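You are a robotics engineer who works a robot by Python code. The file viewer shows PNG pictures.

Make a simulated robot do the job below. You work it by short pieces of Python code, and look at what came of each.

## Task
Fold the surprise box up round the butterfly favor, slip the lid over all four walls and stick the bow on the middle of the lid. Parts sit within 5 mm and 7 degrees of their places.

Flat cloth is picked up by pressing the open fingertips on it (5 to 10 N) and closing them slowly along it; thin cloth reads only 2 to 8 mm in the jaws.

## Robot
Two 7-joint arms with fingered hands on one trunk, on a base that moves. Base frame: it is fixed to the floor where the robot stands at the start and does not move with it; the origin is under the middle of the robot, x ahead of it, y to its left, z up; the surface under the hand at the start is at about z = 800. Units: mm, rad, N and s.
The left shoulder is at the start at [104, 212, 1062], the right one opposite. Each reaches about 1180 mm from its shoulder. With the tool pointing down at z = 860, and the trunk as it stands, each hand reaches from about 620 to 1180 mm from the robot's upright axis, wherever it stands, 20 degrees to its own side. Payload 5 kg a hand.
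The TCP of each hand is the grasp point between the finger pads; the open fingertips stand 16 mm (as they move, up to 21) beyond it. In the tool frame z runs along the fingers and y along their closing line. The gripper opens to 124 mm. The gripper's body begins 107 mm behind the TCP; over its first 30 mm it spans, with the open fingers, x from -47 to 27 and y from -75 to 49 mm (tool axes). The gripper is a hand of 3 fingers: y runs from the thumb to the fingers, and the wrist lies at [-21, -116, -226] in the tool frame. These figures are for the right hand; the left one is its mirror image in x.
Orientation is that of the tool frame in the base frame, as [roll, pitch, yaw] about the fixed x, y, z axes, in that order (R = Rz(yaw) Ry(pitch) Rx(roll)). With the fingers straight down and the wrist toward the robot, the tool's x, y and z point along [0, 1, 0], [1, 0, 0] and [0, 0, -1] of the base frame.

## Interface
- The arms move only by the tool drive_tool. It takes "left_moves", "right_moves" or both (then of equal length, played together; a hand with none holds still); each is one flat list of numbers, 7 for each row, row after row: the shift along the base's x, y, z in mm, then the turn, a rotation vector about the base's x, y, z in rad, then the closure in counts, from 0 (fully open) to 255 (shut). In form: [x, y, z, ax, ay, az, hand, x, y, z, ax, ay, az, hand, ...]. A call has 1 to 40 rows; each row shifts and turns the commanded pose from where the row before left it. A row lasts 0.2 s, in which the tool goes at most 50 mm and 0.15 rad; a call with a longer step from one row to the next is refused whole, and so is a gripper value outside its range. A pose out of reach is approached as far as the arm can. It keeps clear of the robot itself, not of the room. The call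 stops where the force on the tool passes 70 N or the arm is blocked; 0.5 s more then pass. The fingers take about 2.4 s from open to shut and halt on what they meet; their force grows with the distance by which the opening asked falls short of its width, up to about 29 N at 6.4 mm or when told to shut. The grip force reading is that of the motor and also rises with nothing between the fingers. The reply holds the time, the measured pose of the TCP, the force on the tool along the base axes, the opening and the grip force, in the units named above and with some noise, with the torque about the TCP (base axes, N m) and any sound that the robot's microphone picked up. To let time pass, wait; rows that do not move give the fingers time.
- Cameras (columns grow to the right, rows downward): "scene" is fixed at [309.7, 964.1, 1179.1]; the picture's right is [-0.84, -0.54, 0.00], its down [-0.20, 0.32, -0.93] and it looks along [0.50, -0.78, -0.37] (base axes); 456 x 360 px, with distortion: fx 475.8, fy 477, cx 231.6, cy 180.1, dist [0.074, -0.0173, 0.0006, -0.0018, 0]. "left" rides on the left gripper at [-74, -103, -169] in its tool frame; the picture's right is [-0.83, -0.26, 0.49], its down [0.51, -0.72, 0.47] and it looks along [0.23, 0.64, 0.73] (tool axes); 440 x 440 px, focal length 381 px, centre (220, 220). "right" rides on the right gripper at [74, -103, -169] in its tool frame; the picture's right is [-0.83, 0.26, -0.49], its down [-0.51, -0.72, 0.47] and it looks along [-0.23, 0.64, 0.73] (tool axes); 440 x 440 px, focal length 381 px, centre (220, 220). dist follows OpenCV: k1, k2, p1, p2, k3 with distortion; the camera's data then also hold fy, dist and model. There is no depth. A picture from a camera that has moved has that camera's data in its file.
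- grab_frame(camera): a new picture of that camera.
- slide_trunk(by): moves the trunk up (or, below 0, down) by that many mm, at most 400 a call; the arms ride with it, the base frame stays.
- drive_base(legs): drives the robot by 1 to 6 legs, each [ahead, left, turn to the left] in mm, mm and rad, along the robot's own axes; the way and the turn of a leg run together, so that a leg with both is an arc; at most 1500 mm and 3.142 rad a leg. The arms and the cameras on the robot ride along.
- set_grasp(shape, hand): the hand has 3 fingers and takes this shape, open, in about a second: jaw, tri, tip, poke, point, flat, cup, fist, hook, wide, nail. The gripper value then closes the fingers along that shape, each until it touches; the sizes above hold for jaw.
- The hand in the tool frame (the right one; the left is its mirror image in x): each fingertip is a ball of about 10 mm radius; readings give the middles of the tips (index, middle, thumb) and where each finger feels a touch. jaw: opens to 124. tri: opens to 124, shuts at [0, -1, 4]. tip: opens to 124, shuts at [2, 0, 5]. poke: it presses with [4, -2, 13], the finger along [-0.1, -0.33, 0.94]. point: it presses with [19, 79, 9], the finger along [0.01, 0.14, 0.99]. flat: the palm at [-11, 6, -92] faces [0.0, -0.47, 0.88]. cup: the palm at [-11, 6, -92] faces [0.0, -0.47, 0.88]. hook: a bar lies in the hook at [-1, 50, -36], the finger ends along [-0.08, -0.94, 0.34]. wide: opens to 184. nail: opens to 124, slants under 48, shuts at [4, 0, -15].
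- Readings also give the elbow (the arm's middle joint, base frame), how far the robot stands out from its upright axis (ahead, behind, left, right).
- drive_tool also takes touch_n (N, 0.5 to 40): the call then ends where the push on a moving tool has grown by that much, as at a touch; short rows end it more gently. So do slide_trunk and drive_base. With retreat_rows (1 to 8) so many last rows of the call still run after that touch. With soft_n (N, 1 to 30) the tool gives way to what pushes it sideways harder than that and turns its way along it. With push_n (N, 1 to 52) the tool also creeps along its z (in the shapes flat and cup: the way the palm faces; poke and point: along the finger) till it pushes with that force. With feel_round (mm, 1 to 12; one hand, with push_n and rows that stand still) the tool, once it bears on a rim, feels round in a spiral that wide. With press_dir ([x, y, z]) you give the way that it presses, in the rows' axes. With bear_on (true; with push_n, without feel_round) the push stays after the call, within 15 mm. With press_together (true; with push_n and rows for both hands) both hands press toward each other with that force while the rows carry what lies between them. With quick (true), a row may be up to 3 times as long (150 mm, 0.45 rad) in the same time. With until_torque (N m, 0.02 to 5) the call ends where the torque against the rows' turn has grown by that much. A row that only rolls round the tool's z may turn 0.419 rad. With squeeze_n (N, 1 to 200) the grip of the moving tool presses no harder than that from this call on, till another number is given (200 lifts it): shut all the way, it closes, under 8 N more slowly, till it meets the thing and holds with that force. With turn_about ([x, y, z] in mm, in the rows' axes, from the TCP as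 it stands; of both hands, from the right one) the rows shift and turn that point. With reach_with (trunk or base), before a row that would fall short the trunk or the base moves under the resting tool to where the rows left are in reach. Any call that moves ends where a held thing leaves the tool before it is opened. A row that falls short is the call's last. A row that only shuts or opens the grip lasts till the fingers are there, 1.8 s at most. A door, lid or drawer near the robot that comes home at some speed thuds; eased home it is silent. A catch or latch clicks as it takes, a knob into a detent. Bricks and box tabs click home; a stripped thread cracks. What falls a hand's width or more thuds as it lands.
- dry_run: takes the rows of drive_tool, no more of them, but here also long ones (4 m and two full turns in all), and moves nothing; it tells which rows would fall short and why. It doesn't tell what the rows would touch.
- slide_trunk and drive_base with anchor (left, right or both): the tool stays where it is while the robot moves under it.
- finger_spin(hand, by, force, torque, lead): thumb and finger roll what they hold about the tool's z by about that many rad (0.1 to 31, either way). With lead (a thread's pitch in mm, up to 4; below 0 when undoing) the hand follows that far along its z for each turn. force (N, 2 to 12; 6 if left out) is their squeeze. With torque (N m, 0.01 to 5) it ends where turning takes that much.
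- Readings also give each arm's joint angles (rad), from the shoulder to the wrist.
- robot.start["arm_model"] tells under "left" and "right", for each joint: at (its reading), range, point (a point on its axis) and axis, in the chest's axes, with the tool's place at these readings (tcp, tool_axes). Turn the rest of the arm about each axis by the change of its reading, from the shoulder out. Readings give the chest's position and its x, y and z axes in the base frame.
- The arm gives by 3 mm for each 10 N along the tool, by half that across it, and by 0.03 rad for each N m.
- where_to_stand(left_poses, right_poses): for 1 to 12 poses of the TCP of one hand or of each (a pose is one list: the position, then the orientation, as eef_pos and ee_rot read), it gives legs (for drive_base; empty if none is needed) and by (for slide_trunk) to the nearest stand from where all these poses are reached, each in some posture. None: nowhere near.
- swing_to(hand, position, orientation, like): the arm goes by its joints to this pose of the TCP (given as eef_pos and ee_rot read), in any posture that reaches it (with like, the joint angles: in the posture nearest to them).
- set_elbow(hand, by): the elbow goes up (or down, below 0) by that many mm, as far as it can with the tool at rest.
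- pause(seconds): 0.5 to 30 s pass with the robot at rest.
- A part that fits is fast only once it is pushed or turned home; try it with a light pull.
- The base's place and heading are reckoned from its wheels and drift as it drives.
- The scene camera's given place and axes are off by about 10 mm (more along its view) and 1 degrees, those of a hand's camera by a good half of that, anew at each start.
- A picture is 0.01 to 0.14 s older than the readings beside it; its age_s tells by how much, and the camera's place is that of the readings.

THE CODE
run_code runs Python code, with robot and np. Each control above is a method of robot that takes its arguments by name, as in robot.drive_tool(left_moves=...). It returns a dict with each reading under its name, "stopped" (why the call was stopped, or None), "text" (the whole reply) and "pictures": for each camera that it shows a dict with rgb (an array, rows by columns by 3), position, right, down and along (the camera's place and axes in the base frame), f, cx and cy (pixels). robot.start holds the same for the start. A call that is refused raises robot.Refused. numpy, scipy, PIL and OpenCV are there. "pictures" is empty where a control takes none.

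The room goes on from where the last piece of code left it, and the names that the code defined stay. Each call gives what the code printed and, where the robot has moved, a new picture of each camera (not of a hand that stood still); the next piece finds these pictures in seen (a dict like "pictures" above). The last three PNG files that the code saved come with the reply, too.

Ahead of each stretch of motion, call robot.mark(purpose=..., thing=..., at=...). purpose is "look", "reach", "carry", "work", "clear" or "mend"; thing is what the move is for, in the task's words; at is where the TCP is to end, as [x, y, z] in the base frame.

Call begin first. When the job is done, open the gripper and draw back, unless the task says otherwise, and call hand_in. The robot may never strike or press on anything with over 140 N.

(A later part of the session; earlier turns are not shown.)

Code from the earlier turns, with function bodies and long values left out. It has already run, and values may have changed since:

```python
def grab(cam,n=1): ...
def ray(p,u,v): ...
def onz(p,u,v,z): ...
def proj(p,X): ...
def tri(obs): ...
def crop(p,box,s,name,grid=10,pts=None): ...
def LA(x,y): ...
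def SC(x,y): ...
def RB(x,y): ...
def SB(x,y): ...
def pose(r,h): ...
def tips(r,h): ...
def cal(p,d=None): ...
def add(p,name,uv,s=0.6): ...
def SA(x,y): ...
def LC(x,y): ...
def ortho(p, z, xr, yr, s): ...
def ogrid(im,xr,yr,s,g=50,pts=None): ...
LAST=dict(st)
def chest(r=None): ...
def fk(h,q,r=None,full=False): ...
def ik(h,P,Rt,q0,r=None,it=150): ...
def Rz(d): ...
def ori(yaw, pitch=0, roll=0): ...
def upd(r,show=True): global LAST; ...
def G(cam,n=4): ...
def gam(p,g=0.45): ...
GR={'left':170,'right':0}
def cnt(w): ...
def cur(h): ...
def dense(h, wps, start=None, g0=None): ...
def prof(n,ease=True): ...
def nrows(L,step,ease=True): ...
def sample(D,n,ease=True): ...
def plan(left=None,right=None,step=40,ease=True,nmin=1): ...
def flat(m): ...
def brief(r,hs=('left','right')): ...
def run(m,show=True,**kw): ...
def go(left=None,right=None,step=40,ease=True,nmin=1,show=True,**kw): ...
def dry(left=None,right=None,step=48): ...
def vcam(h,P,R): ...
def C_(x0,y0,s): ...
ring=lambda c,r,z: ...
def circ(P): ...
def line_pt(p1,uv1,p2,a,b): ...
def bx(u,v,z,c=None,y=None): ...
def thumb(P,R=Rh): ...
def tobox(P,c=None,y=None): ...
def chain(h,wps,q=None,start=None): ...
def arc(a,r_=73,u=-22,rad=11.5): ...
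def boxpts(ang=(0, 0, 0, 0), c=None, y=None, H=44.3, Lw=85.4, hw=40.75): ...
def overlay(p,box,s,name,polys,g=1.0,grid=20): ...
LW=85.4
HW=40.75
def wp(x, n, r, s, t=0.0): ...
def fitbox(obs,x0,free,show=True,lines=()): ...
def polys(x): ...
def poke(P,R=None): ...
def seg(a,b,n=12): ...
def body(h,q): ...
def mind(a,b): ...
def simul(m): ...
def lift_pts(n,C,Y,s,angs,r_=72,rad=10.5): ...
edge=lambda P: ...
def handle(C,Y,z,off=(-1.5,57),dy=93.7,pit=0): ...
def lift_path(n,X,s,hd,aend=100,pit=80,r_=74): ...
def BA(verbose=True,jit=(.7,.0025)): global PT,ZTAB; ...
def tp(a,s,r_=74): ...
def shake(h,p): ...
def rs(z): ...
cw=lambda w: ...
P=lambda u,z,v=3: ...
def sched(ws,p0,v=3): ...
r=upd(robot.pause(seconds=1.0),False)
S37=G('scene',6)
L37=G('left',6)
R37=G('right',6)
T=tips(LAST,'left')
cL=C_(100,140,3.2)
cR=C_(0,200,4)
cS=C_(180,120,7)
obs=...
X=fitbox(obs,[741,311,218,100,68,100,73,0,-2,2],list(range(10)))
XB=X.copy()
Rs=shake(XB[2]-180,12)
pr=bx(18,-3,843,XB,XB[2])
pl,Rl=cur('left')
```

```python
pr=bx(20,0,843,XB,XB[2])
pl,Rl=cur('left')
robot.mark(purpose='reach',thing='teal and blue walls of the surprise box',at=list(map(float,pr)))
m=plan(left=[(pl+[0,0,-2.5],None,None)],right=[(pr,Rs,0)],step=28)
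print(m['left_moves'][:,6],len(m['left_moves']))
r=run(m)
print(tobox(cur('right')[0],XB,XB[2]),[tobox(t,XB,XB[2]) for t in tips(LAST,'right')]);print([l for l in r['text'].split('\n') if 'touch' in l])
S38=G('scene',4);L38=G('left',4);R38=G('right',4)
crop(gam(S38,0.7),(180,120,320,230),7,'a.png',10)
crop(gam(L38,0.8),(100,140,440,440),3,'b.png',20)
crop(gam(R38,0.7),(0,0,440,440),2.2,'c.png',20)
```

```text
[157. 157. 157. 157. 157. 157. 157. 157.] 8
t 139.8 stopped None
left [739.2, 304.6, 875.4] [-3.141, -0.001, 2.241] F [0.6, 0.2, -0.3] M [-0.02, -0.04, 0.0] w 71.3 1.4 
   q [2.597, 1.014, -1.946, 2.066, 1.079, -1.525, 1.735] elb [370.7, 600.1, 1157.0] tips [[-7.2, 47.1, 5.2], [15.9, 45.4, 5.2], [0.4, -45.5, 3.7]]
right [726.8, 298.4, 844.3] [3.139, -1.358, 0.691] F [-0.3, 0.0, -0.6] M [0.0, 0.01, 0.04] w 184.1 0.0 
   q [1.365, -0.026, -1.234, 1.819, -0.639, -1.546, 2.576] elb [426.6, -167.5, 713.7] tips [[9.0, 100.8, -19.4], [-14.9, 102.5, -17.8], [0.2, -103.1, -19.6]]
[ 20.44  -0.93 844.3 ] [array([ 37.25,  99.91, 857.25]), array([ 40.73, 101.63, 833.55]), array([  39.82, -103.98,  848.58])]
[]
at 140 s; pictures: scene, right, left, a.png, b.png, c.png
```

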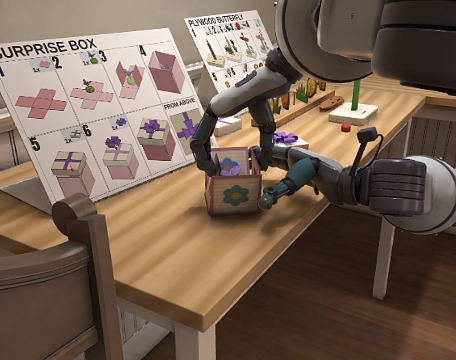

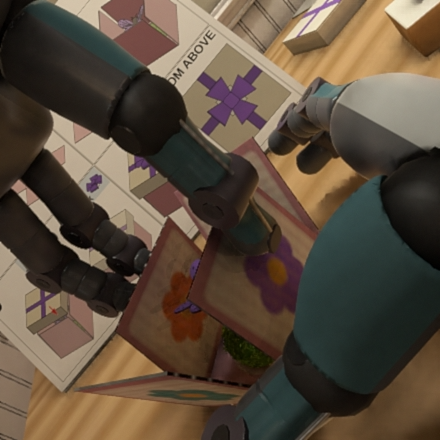

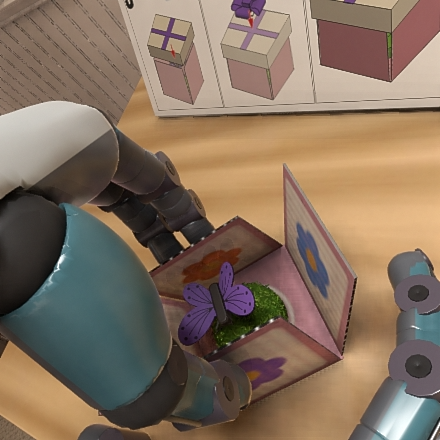

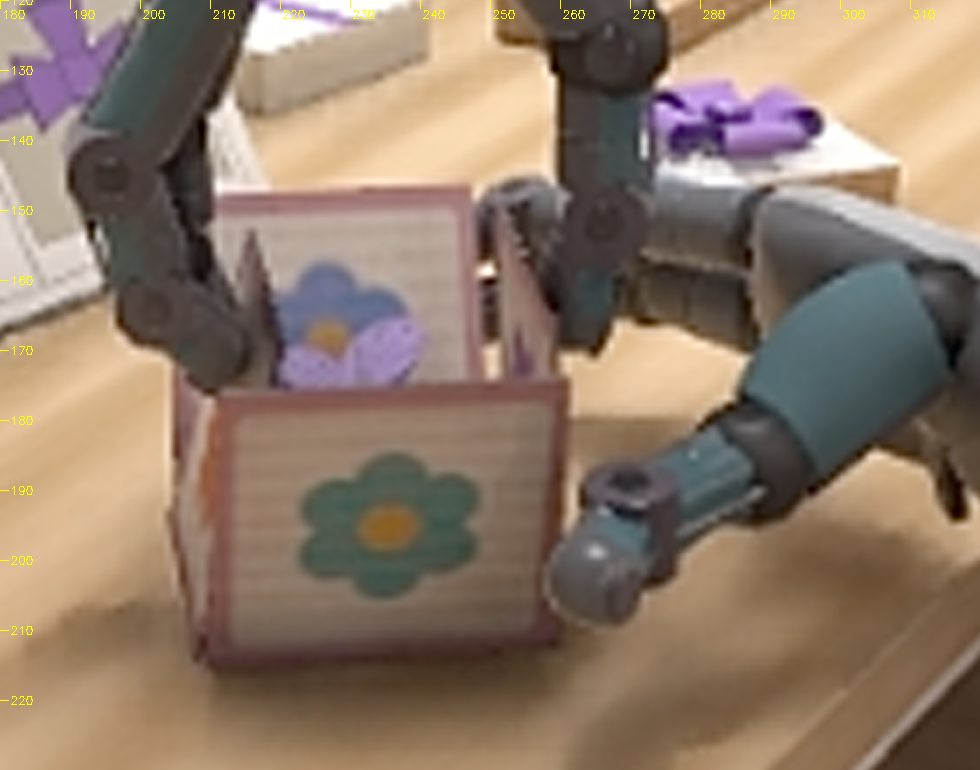

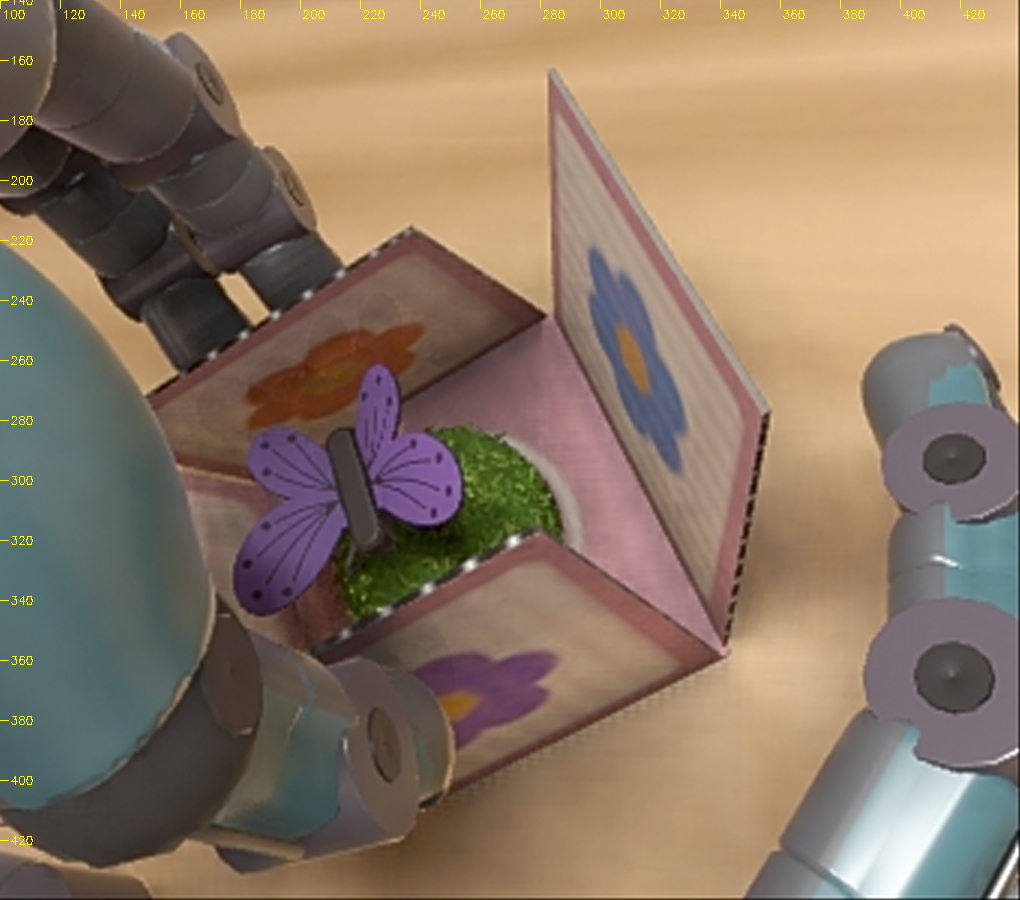

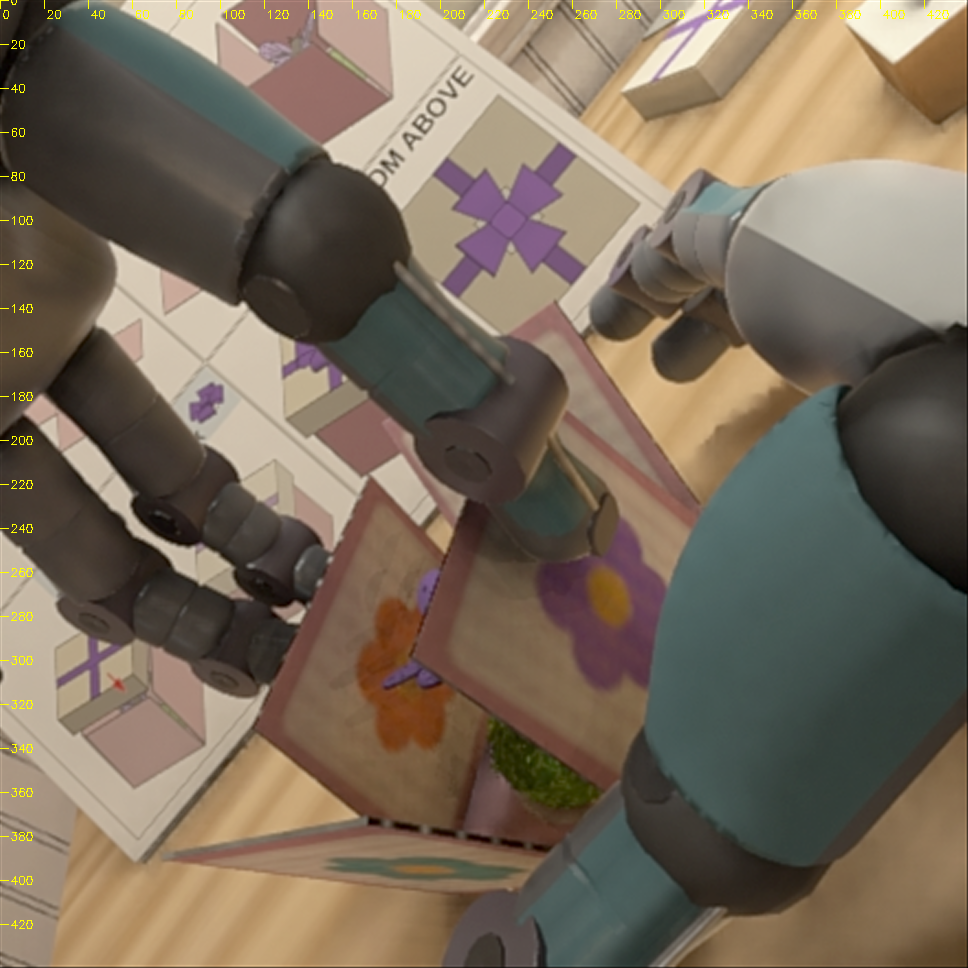

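```python
p0,_=cur('right');pe=bx(12,0,843.5,XB,XB[2])
ws=np.linspace(184,96,9)[1:]
rows=[list((pe-p0)/8)+[0,0,0,cw(w)] for w in ws]+[[0]*6+[cw(96)]]*2
robot.mark(purpose='work',thing='teal and blue walls of the surprise box',at=list(map(float,pe)))
r=run({'right_moves':np.array(rows)},squeeze_n=9)
def st(r):
    for h in('left','right'): print(h,tobox(cur(h)[0],XB,XB[2]),LAST[h+'_gripper_width'],LAST[h+'_gripper_force'],[tobox(t,XB,XB[2]).round(1) for t in tips(LAST,h)])
    print([l for l in r['text'].split('\n') if 'touch' in l or 'sound' in l or 'stopped' in l])
st(r)
S39=G('scene',4);L39=G('left',4);R39=G('right',4)
crop(gam(S39,0.7),(180,120,320,230),7,'a.png',10)
crop(gam(L39,0.8),(100,140,440,440),3,'b.png',20)
crop(gam(R39,0.7),(0,100,340,440),3,'c.png',20)
```

```text
t 142.3 stopped None
right [733.3, 302.8, 841.0] [3.131, -1.358, 0.699] F [-0.03, -0.32, -0.33] M [-0.04, -0.02, -0.01] w 96.3 8.4 
   q [1.396, -0.024, -1.253, 1.799, -0.614, -1.552, 2.604] elb [436.5, -167.0, 719.6] tips [[7.8, 57.3, 6.0], [-14.9, 54.1, 4.7], [-0.8, -53.8, 4.7]]
  >> right_touch: [-, [-16.5, 46.1, 5.0], [-0.7, -42.5, 4.7]]
left [  6.93   1.99 875.2 ] 71.3 0.9 [array([-40. ,   9.9, 870. ]), array([-38.7, -13.2, 870. ]), array([ 52.4,   0.9, 871.5])]
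right [ 12.62  -0.21 841.  ] 96.3 8.4 [array([  5. ,  57.1, 847.5]), array([ 11. ,  53.9, 825.6]), array([  8.3, -54. , 839.1])]
['right_touch: [-, [-16.5, 46.1, 5.0], [-0.7, -42.5, 4.7]]']
at 142 s; pictures: scene, right, a.png, b.png, c.png
```

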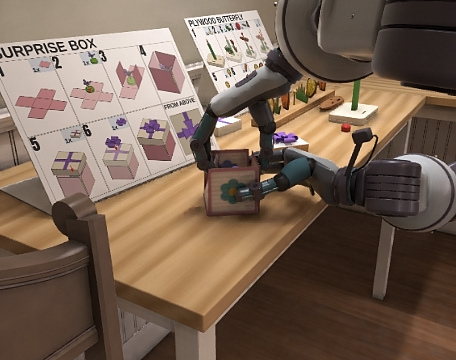

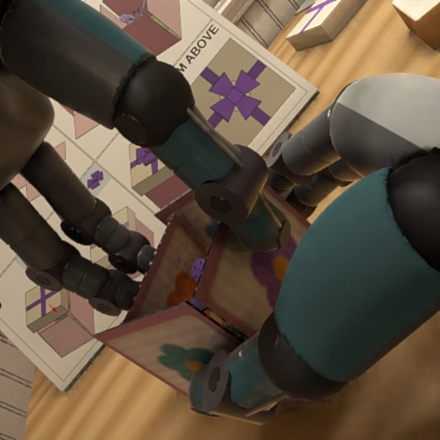

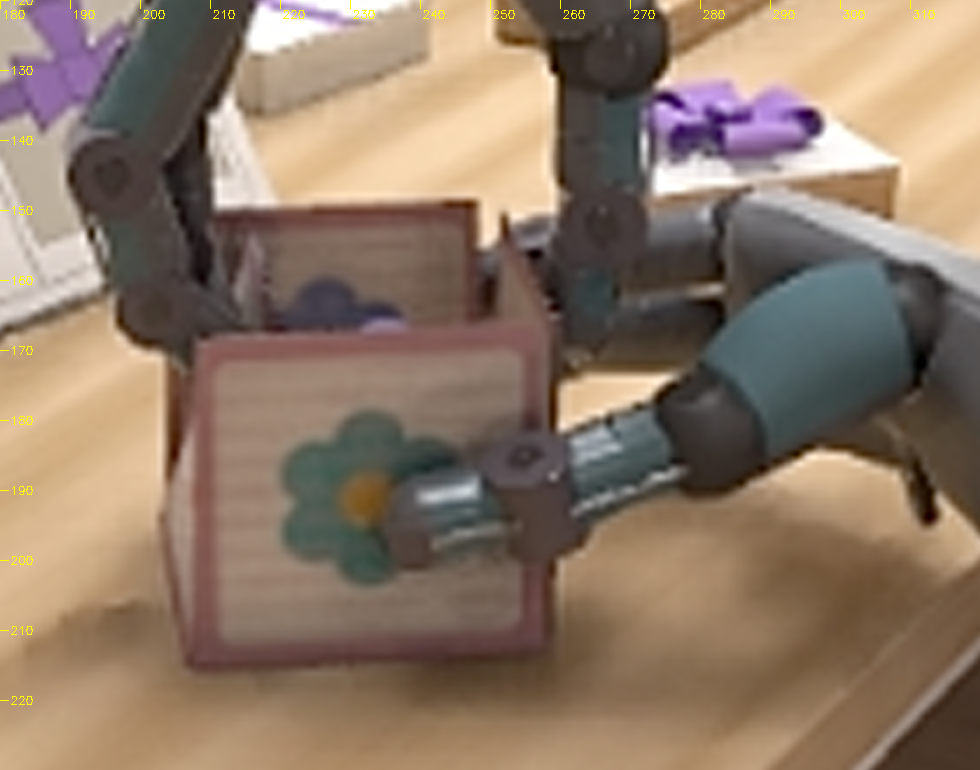

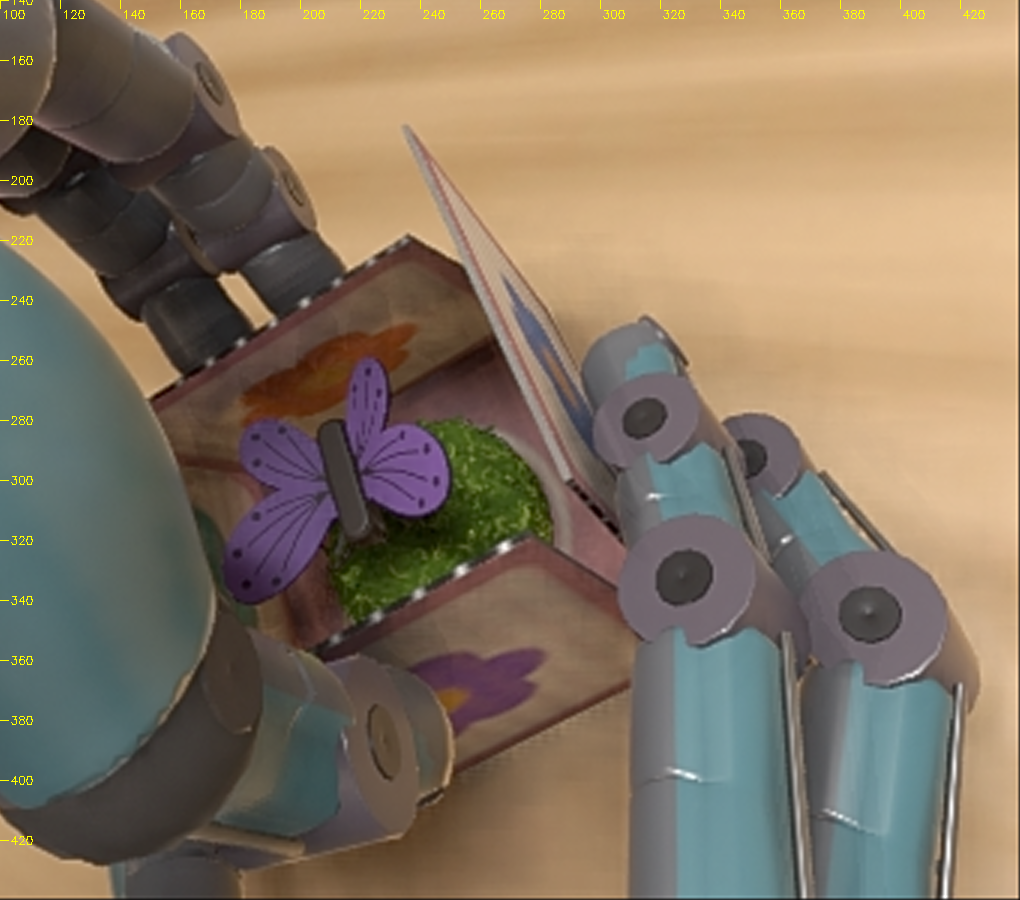

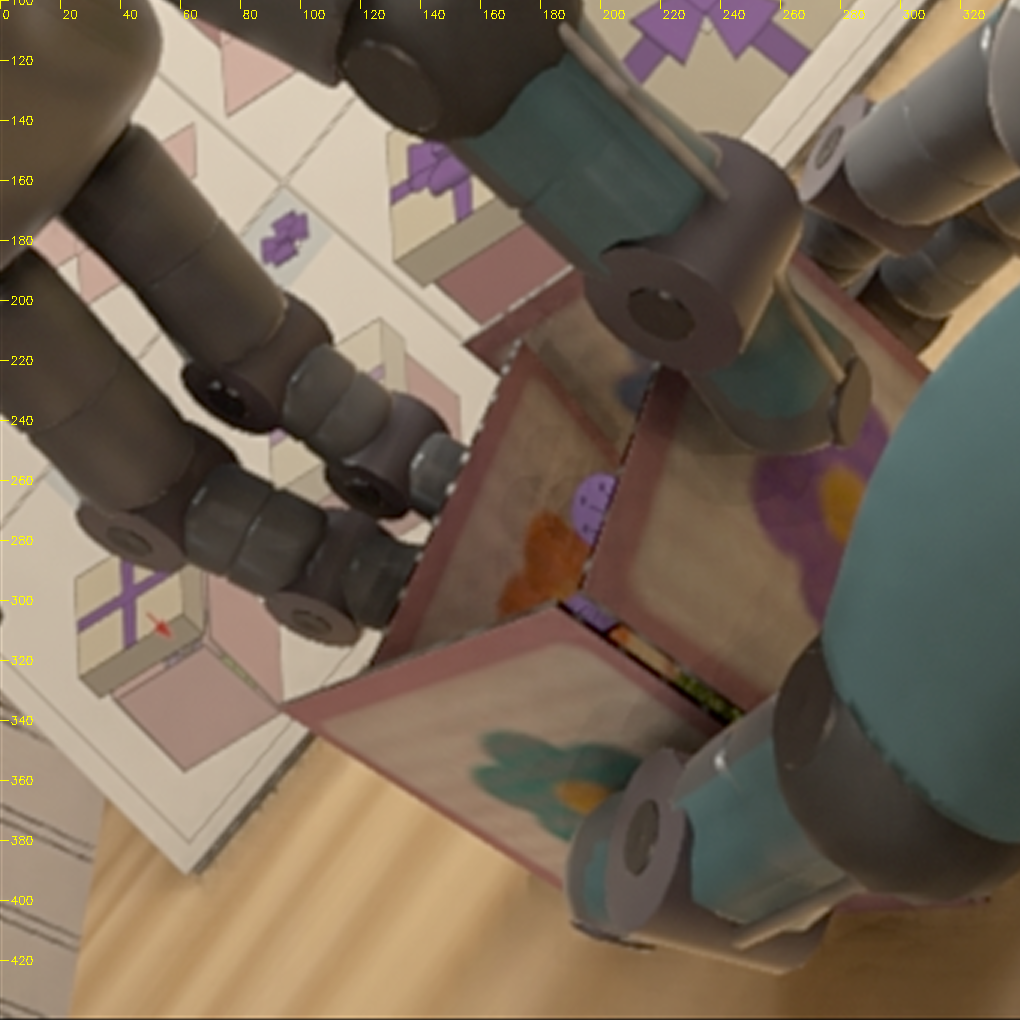

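```python
cL=C_(100,140,3);cR=C_(0,100,3);cS=C_(180,120,7)
obs=[(L39,cL(408,236),'orange',LW,-HW),(L39,cL(405,125),'blue',LW,HW),(L39,cL(567,482),'blue',LW,-HW),(L39,cL(528,533),'purple',LW,HW),
(R39,cR(522,340),'orange',LW,-HW),(R39,cR(581,592),'purple',LW,-HW),(R39,cR(464,345),'blue',LW,HW),(R39,cR(281,708),'teal',LW,-HW),(R39,cR(560,602),'teal',LW,HW),
(S39,cS(476,201),'blue',LW,-HW),(S39,cS(551,319),'teal',LW,HW),(S39,cS(196,341),'teal',LW,-HW),(S39,cS(553,650),'teal',0,HW),(S39,cS(190,668),'teal',0,-HW),(S39,cS(254,232),'orange',LW,-HW),(S39,cS(504,213),'purple',LW,HW)]
X=fitbox(obs,[745,312,219,92,88,105,88,0,0,0],list(range(7)))
X=fitbox(obs,X,list(range(10)))
overlay(L39,(100,140,440,440),3,'b.png',polys(X),0.8)
overlay(R39,(0,100,340,440),3,'c.png',polys(X),0.7)
overlay(S39,(180,120,320,230),7,'a.png',polys(X),0.7)
```

```text
fit [745.27 313.03 220.57  89.6   86.6  107.32  92.33   0.     0.     0.  ] res [-0.4  0.8 -1.5  0.2  0.5  0.1  0.2  0.5 -1.4 -0.8 -1.1 -0.5 -0.9 -2.4
 -2.2  0.1 -0.8 -1.   0.9 -0.9 -0.9  0.   0.9 -0.6 -1.7 -0.3  3.   0.2
  0.8 -0.3 -0.  -1.3]
fit [745.76 313.02 220.39  89.39  86.89 107.14  92.52  -0.    -0.3   -1.09] res [ 0.6  0.2 -0.8  0.6  0.2 -0.3  1.   0.1 -0.7  0.4 -0.3  0.6  0.1 -1.
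 -0.2  0.3 -0.1 -0.4  0.6 -0.4 -1.5  0.5  0.3  0.  -2.   0.2  2.7  0.7
  0.2  0.2 -0.3 -0.8]
at 142 s; pictures: b.png, c.png, a.png
```

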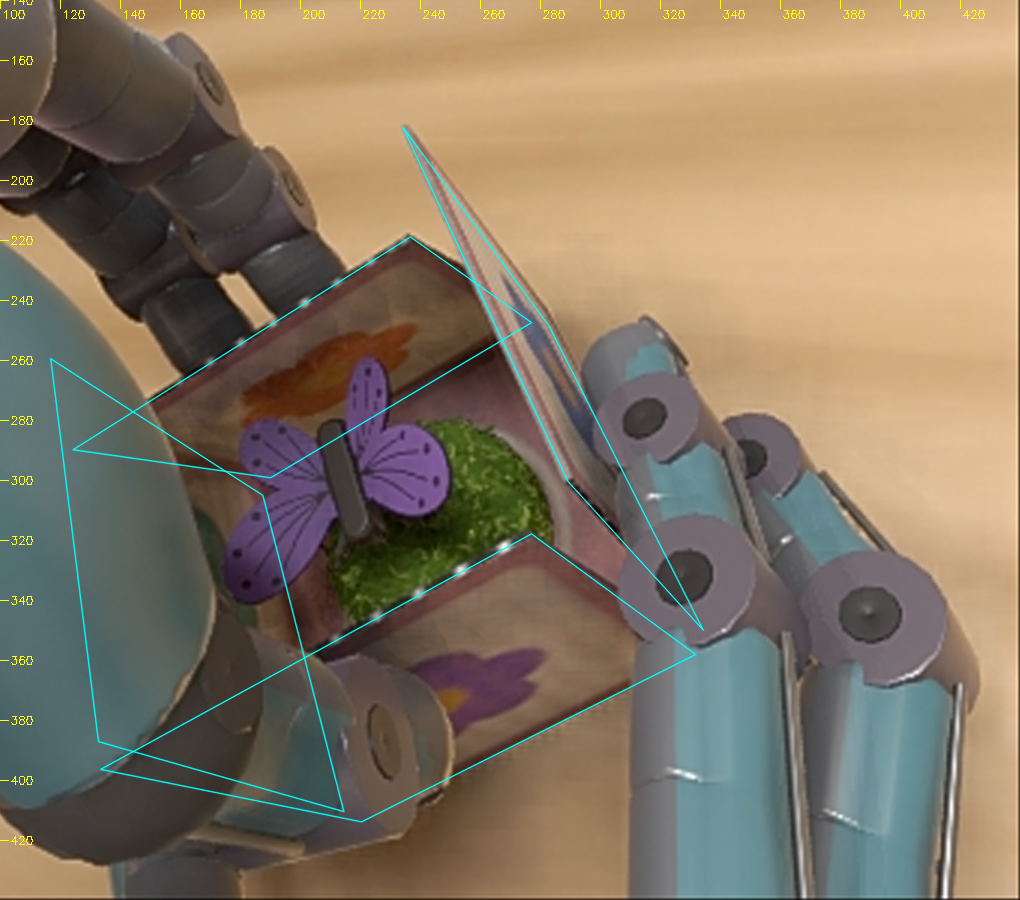

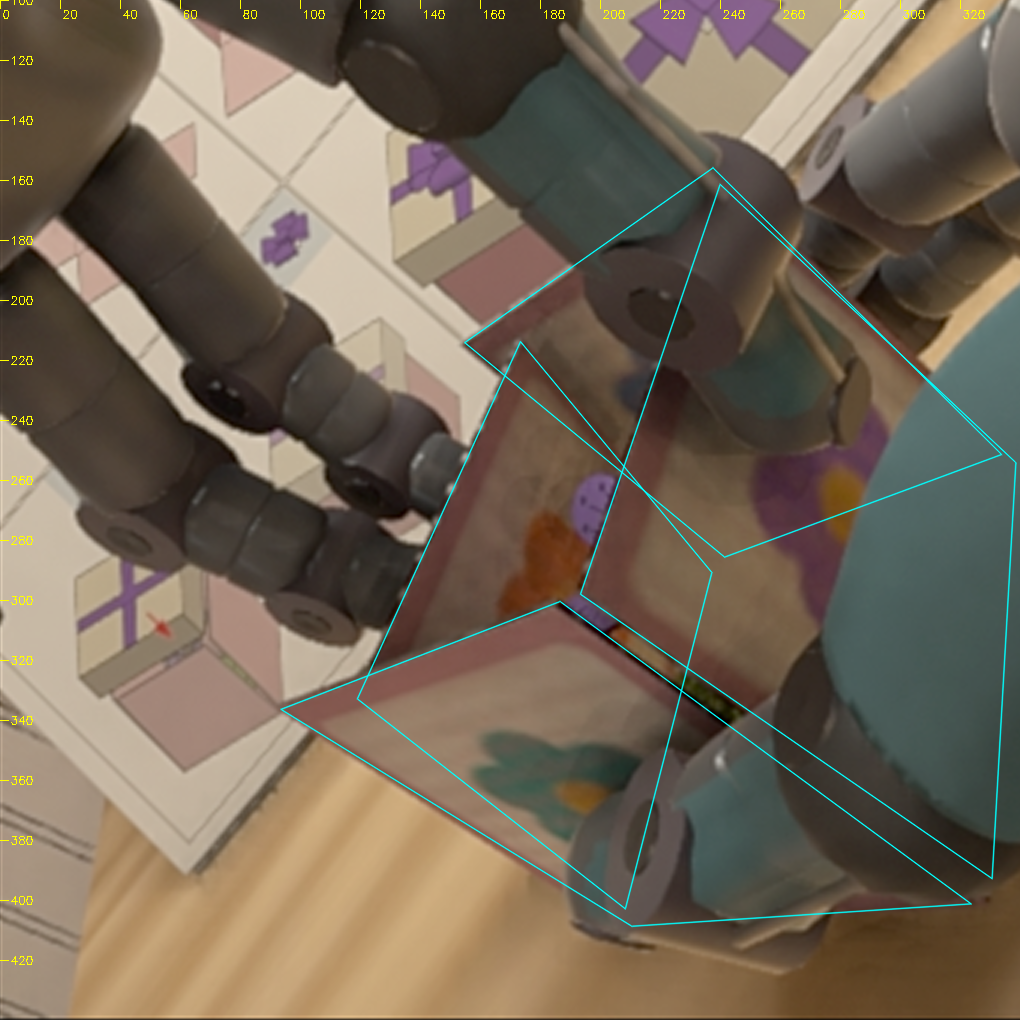

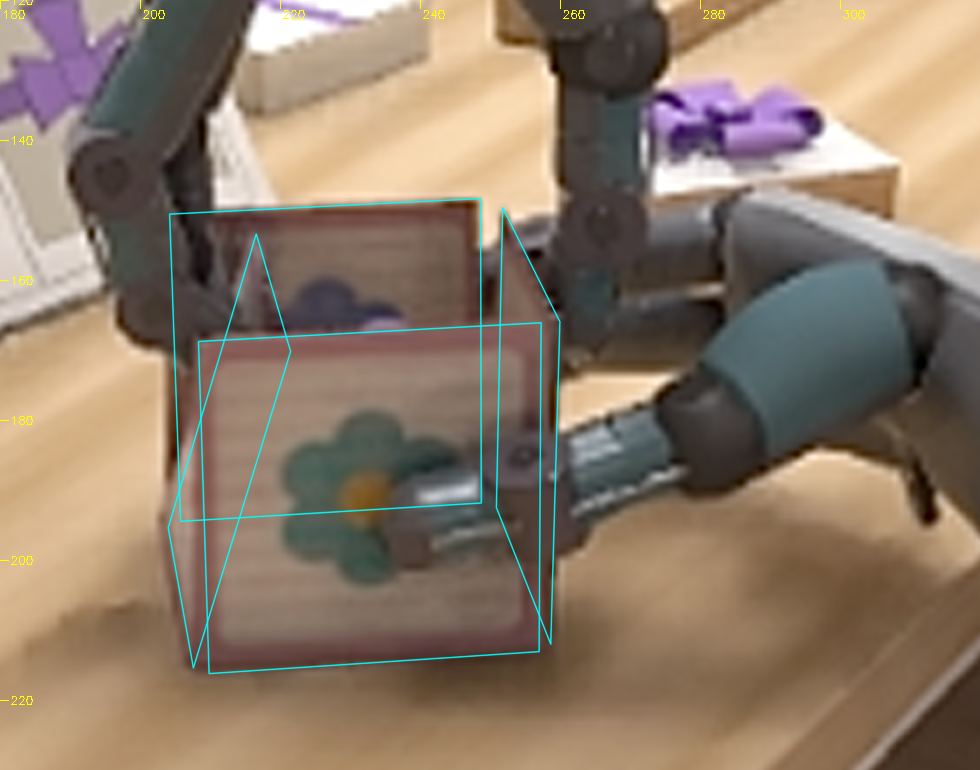

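```python
XB=X.copy();ud=Rz(XB[2])@np.array([1.,0,0]);vd=Rz(XB[2])@np.array([0,1.,0])
k=np.array([0,0.1,0.25,0.3,0.25,0.1,0])
Lr=[list(-11.5*f*ud)+[0,0,0,GR['left']] for f in k]
Rr=[[0]*6+[cw(101)] for f in k]
robot.mark(purpose='work',thing='purple wall of the surprise box',at=list(map(float,cur('left')[0]-11.5*ud)))
r=run({'left_moves':np.array(Lr),'right_moves':np.array(Rr)})
st(r)
S40=G('scene',4);L40=G('left',4);R40=G('right',4)
crop(gam(S40,0.7),(180,120,320,230),7,'a.png',10)
crop(gam(L40,0.8),(100,140,440,440),3,'b.png',20)
crop(gam(R40,0.7),(0,100,340,440),3,'c.png',20)
```

```text
t 144.9 stopped None
left [747.1, 311.9, 874.7] [-3.141, -0.001, 2.241] F [0.6, 0.1, 0.8] M [-0.04, 0.01, 0.0] w 67.6 0.9 
   q [2.592, 1.018, -1.943, 2.042, 1.075, -1.513, 1.712] elb [368.2, 601.9, 1151.1] tips [[-8.2, 46.4, 4.9], [16.1, 43.0, 5.1], [0.0, -43.4, 4.0]]
right [732.6, 304.3, 841.3] [3.131, -1.358, 0.699] F [-0.1, 0.2, 0.0] M [0.0, 0.02, -0.04] w 98.7 0.1 
   q [1.396, -0.024, -1.253, 1.796, -0.614, -1.55, 2.604] elb [436.5, -167.0, 719.6] tips [[8.6, 60.0, 6.1], [-15.6, 57.7, 5.7], [-0.2, -54.4, 3.9]]
left [ -0.3    1.72 874.7 ] 67.6 0.9 [array([-46.4,  11.5, 869.8]), array([-43.8, -12.9, 869.6]), array([ 43.1,   0.2, 870.7])]
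right [ 15.67  -1.88 841.3 ] 98.7 0.1 [array([  8.9,  58.2, 848.6]), array([ 14.3,  55.9, 825. ]), array([ 11. , -56.2, 840.2])]
[]
at 145 s; pictures: scene, left, a.png, b.png, c.png
```

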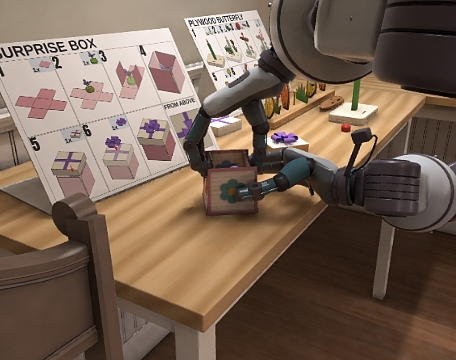

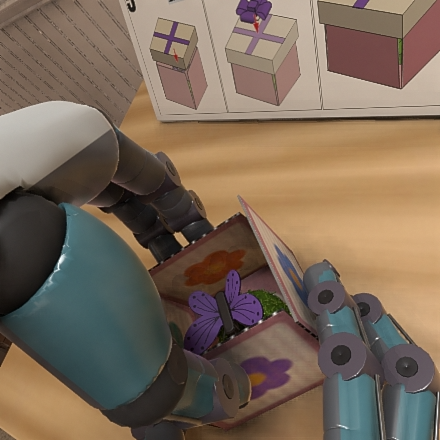

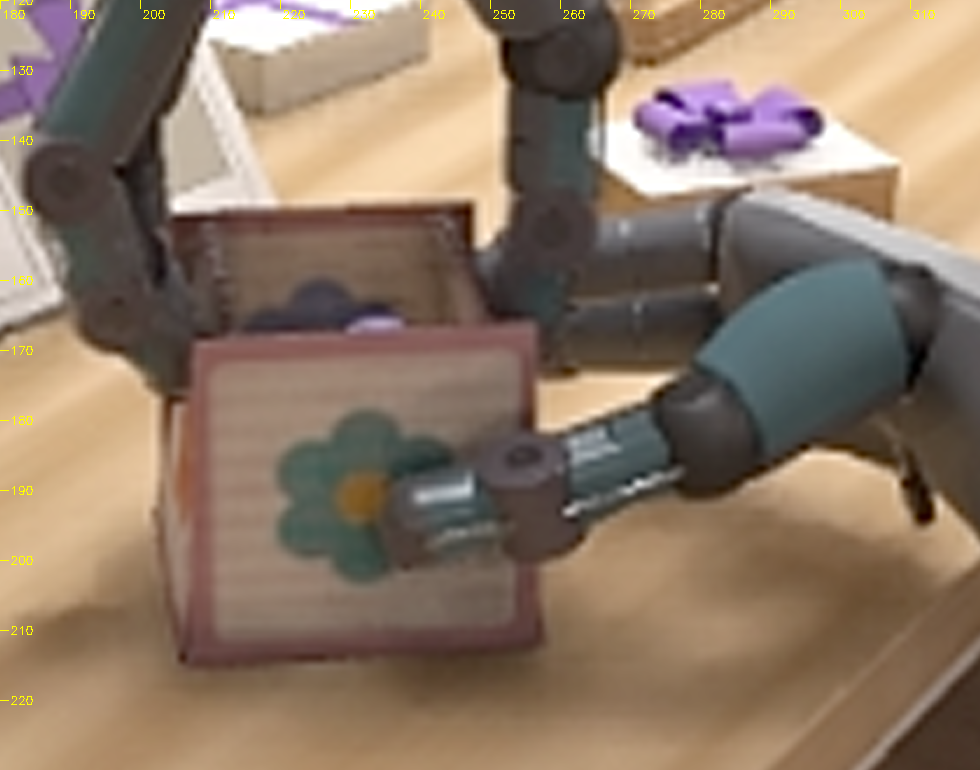

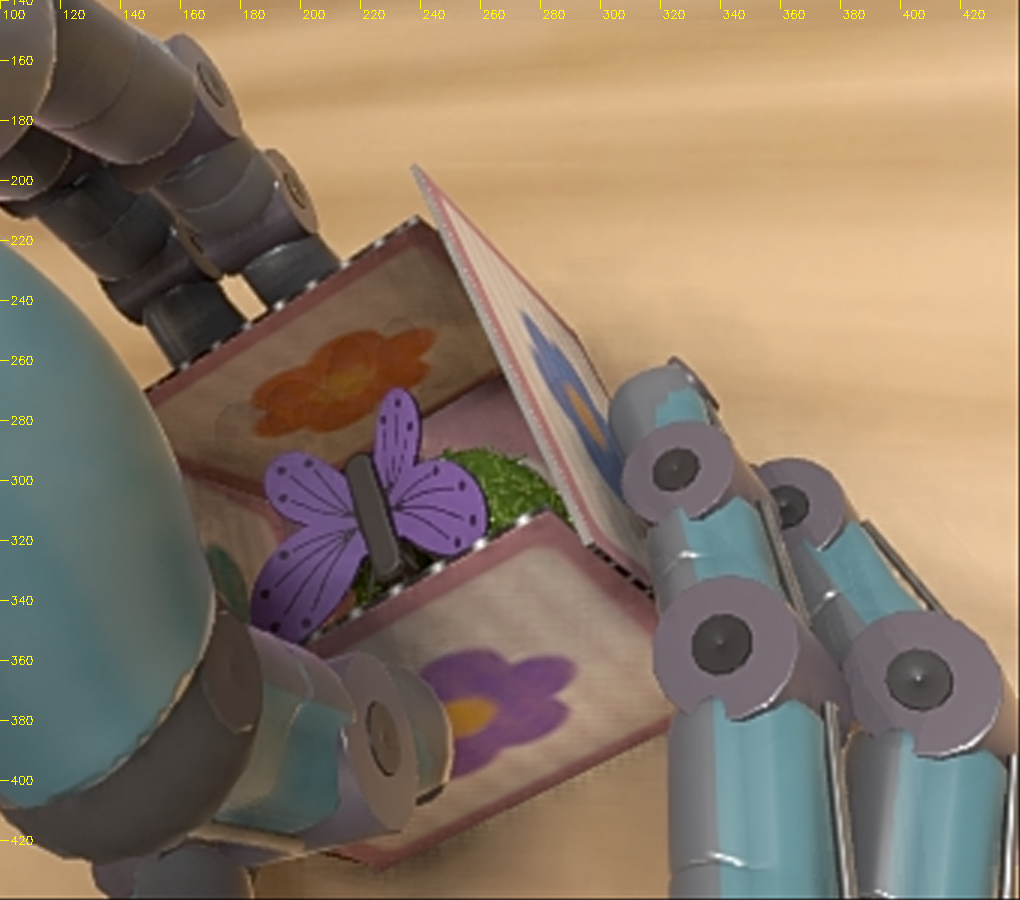

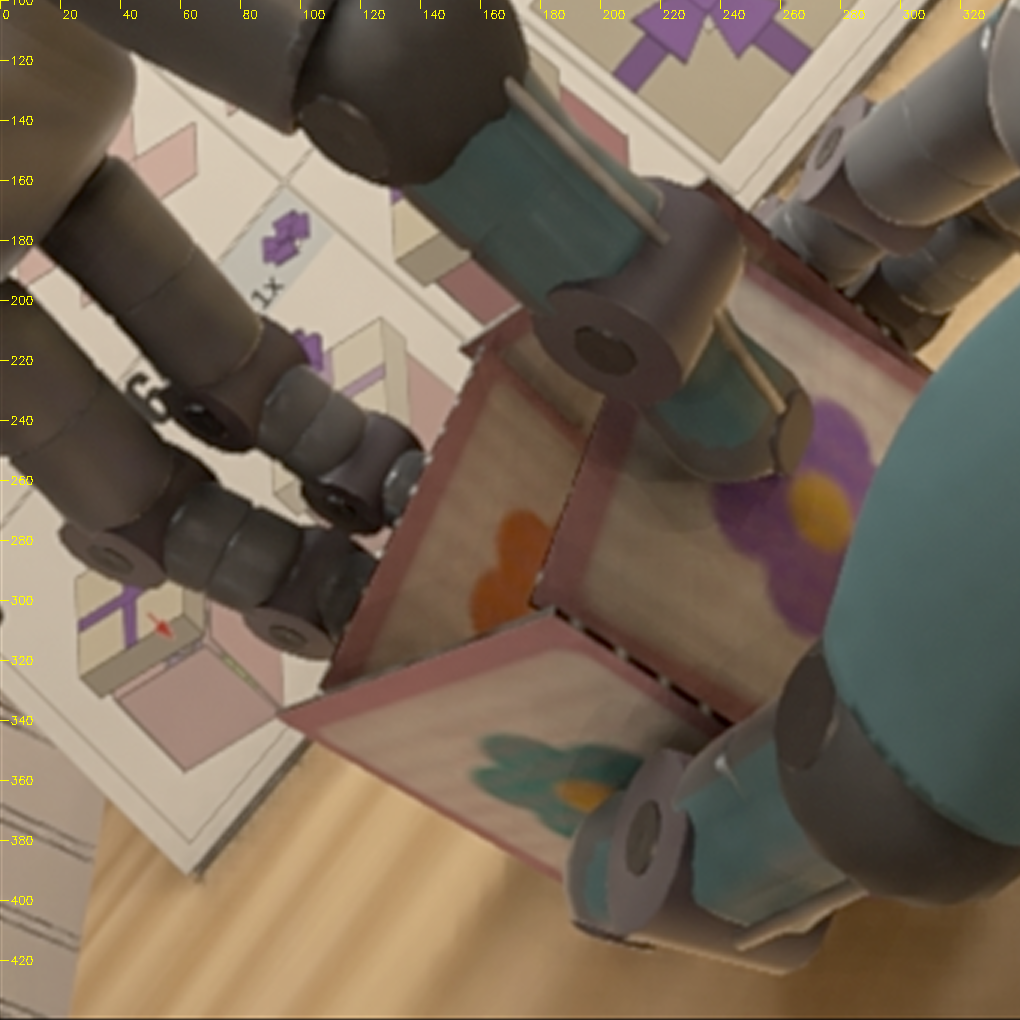

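```python
obs=[(L40,cL(418,216),'orange',LW,-HW),(L40,cL(414,165),'blue',LW,HW),(L40,cL(586,543),'blue',LW,-HW),(L40,cL(546,508),'purple',LW,HW),
(R40,cR(532,602),'purple',LW,-HW),(R40,cR(461,350),'blue',LW,HW),(R40,cR(277,713),'teal',LW,-HW),(R40,cR(556,608),'teal',LW,HW),(R40,cR(322,686),'orange',LW,HW),
(S40,cS(472,202),'blue',LW,-HW),(S40,cS(536,323),'teal',LW,HW),(S40,cS(194,341),'teal',LW,-HW),(S40,cS(543,646),'teal',0,HW),(S40,cS(185,664),'teal',0,-HW)]
X=fitbox(obs,[746,313,220,98,90,100,90,0,0,-1],list(range(7)))
robot.mark(purpose='work',thing='teal and blue walls of the surprise box',at=list(map(float,cur('right')[0])))
r=run({'right_moves':np.array([[0]*6+[cw(w)] for w in (93,87,87,87)])},squeeze_n=10)
st(r)
S41=G('scene',4);L41=G('left',4);R41=G('right',4)
crop(gam(S41,0.7),(180,120,320,230),7,'a.png',10)
crop(gam(L41,0.8),(100,140,440,440),3,'b.png',20)
crop(gam(R41,0.7),(0,100,340,440),3,'c.png',20)
```

```text
fit [749.01 312.28 220.2   97.36  90.98 100.1   90.91   0.     0.    -1.  ] res [ 3.2 -0.2  0.3 -0.3  0.8  0.1  3.9 -0.3  0.4  2.9 -1.4  2.8  0.7 -0.3
  0.4  0.8 -0.4  2.4  0.7  0.1 -0.4 -0.1 -0.5 -0.2 -2.1  0.2  2.   0.5]
t 146.4 stopped None
right [732.4, 304.4, 841.4] [3.131, -1.358, 0.699] F [-0.22, -0.01, -0.27] M [0.0, -0.01, 0.04] w 89.1 9.0 
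   q [1.396, -0.024, -1.253, 1.798, -0.614, -1.55, 2.604] elb [436.5, -167.0, 719.6] tips [[8.3, 53.8, 6.1], [-15.4, 55.3, 5.2], [0.1, -50.4, 4.2]]
  >> right_touch: [[7.9, 45.8, 6.9], [-15.9, 46.9, 4.2], [0.6, -42.9, 4.6]]
left [ -0.3    1.72 874.7 ] 70.5 0.6 [array([-46.4,  11.5, 869.8]), array([-45.5, -13. , 869.9]), array([ 44.7,  -0.3, 871. ])]
right [ 15.76  -2.09 841.4 ] 89.1 9.0 [array([  8.9,  51.8, 848.3]), array([ 14.8,  53.3, 825.4]), array([ 10.8, -52.4, 840.5])]
['right_touch: [[7.9, 45.8, 6.9], [-15.9, 46.9, 4.2], [0.6, -42.9, 4.6]]']
at 146 s; pictures: scene, right, a.png, b.png, c.png
```

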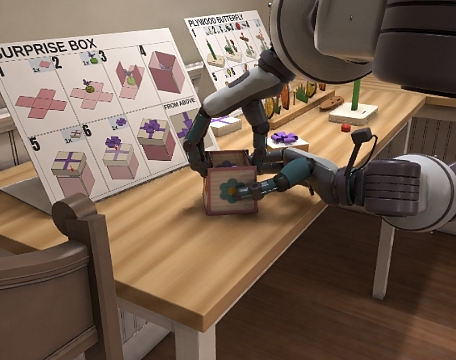

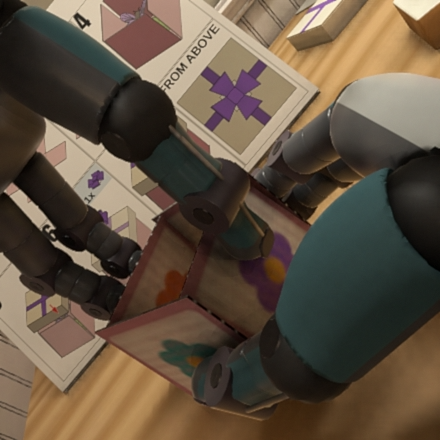

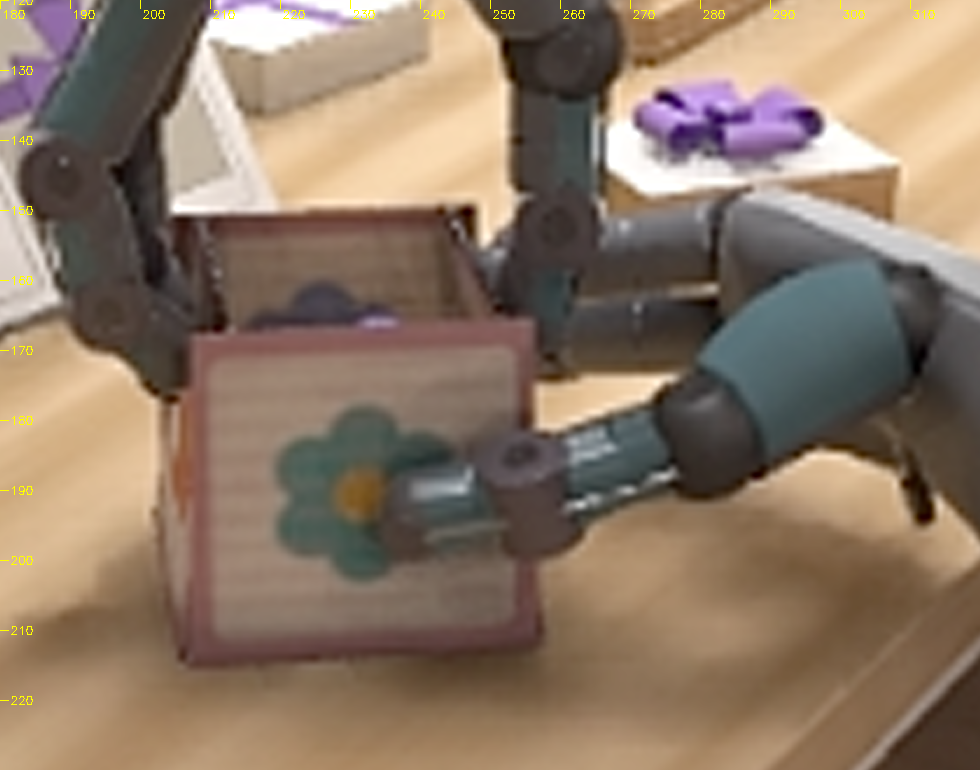

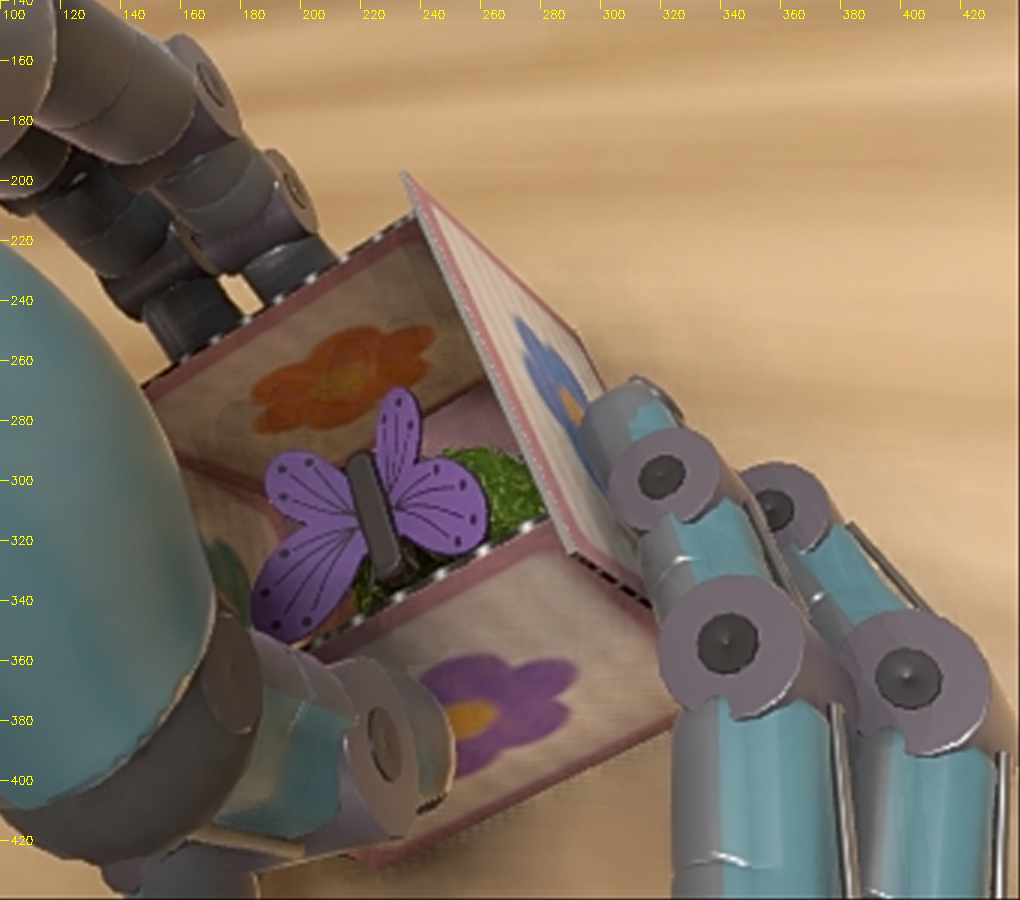

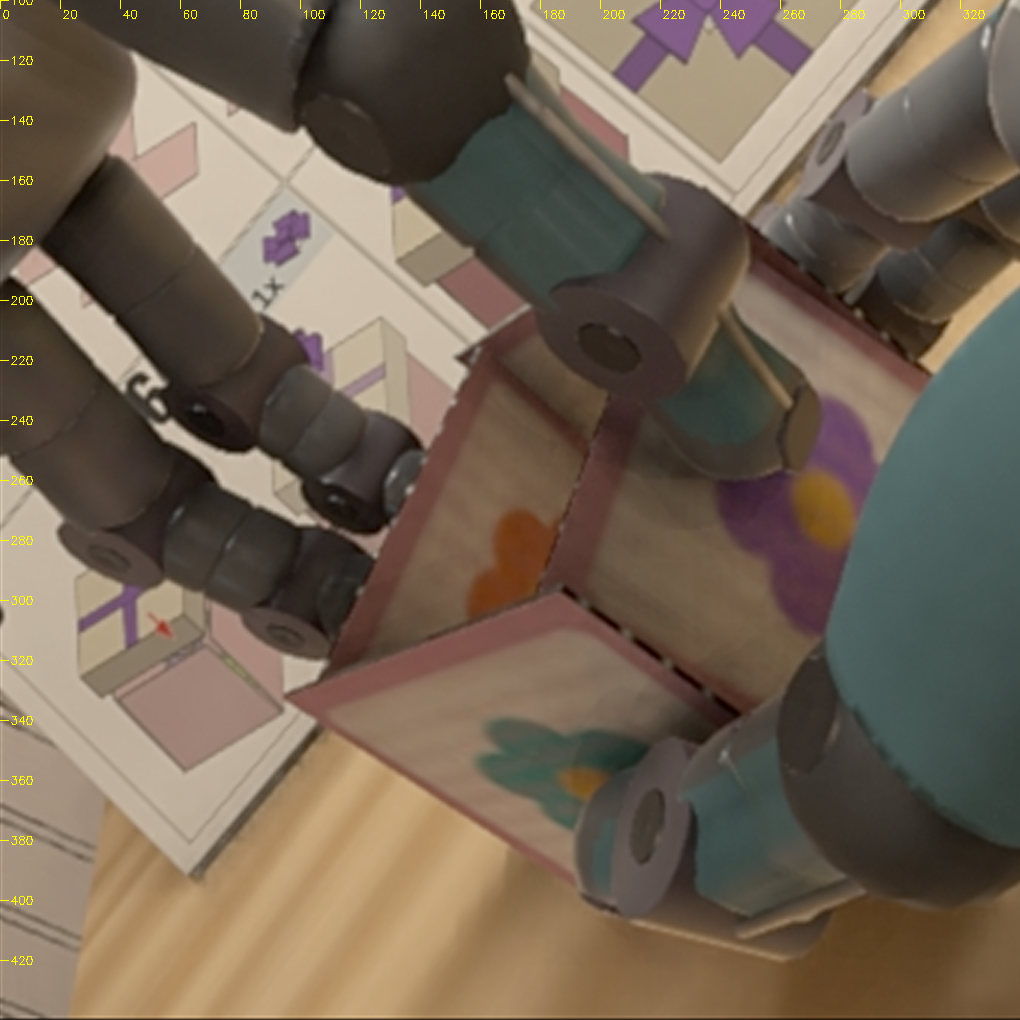

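```python
robot.mark(purpose='clear',thing='purple and orange walls of the surprise box',at=list(map(float,cur('left')[0])))
Rr=[[0]*6+[cw(82)]]*7
Lr=[[0]*6+[GR['left']]]*3+[[0]*6+[cw(w)] for w in (78,86,86,86)]
r=run({'left_moves':np.array(Lr),'right_moves':np.array(Rr)},squeeze_n=12)
st(r)
S42=G('scene',4);L42=G('left',4);R42=G('right',4)
crop(gam(S42,0.7),(180,120,320,230),7,'a.png',10)
crop(gam(L42,0.8),(100,140,440,440),3,'b.png',20)
crop(gam(R42,0.7),(0,100,340,440),3,'c.png',20)
```

```text
t 148.6 stopped None
left [747.1, 311.9, 874.7] [-3.141, -0.001, 2.241] F [-0.13, 0.02, -0.04] M [-0.02, 0.0, 0.01] w 88.0 0.0 
   q [2.592, 1.018, -1.943, 2.042, 1.075, -1.513, 1.712] elb [368.2, 601.9, 1151.1] tips [[-8.7, 51.3, 4.8], [15.6, 52.4, 4.5], [0.1, -54.1, 4.0]]
right [732.6, 304.3, 841.3] [3.131, -1.358, 0.699] F [0.26, -0.09, 0.24] M [-0.04, 0.01, -0.01] w 86.2 11.7 
   q [1.396, -0.024, -1.253, 1.796, -0.614, -1.55, 2.602] elb [436.5, -167.0, 719.6] tips [[8.3, 51.7, 4.9], [-15.8, 53.8, 5.0], [0.1, -51.1, 4.1]]
  >> right_touch: [[7.4, 43.8, 5.4], [-16.0, 46.3, 5.2], [0.3, -42.4, 4.5]]
left [ -0.3    1.72 874.7 ] 88.0 0.0 [array([-51.3,  12.2, 869.9]), array([-53.2, -12.1, 870.2]), array([ 53.8,  -0.3, 870.7])]
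right [ 15.67  -1.88 841.3 ] 86.2 11.7 [array([ 10. ,  49.9, 848.5]), array([ 15. ,  52. , 824.9]), array([ 10.8, -52.9, 840.4])]
['right_touch: [[7.4, 43.8, 5.4], [-16.0, 46.3, 5.2], [0.3, -42.4, 4.5]]']
at 149 s; pictures: scene, left, a.png, b.png, c.png
```

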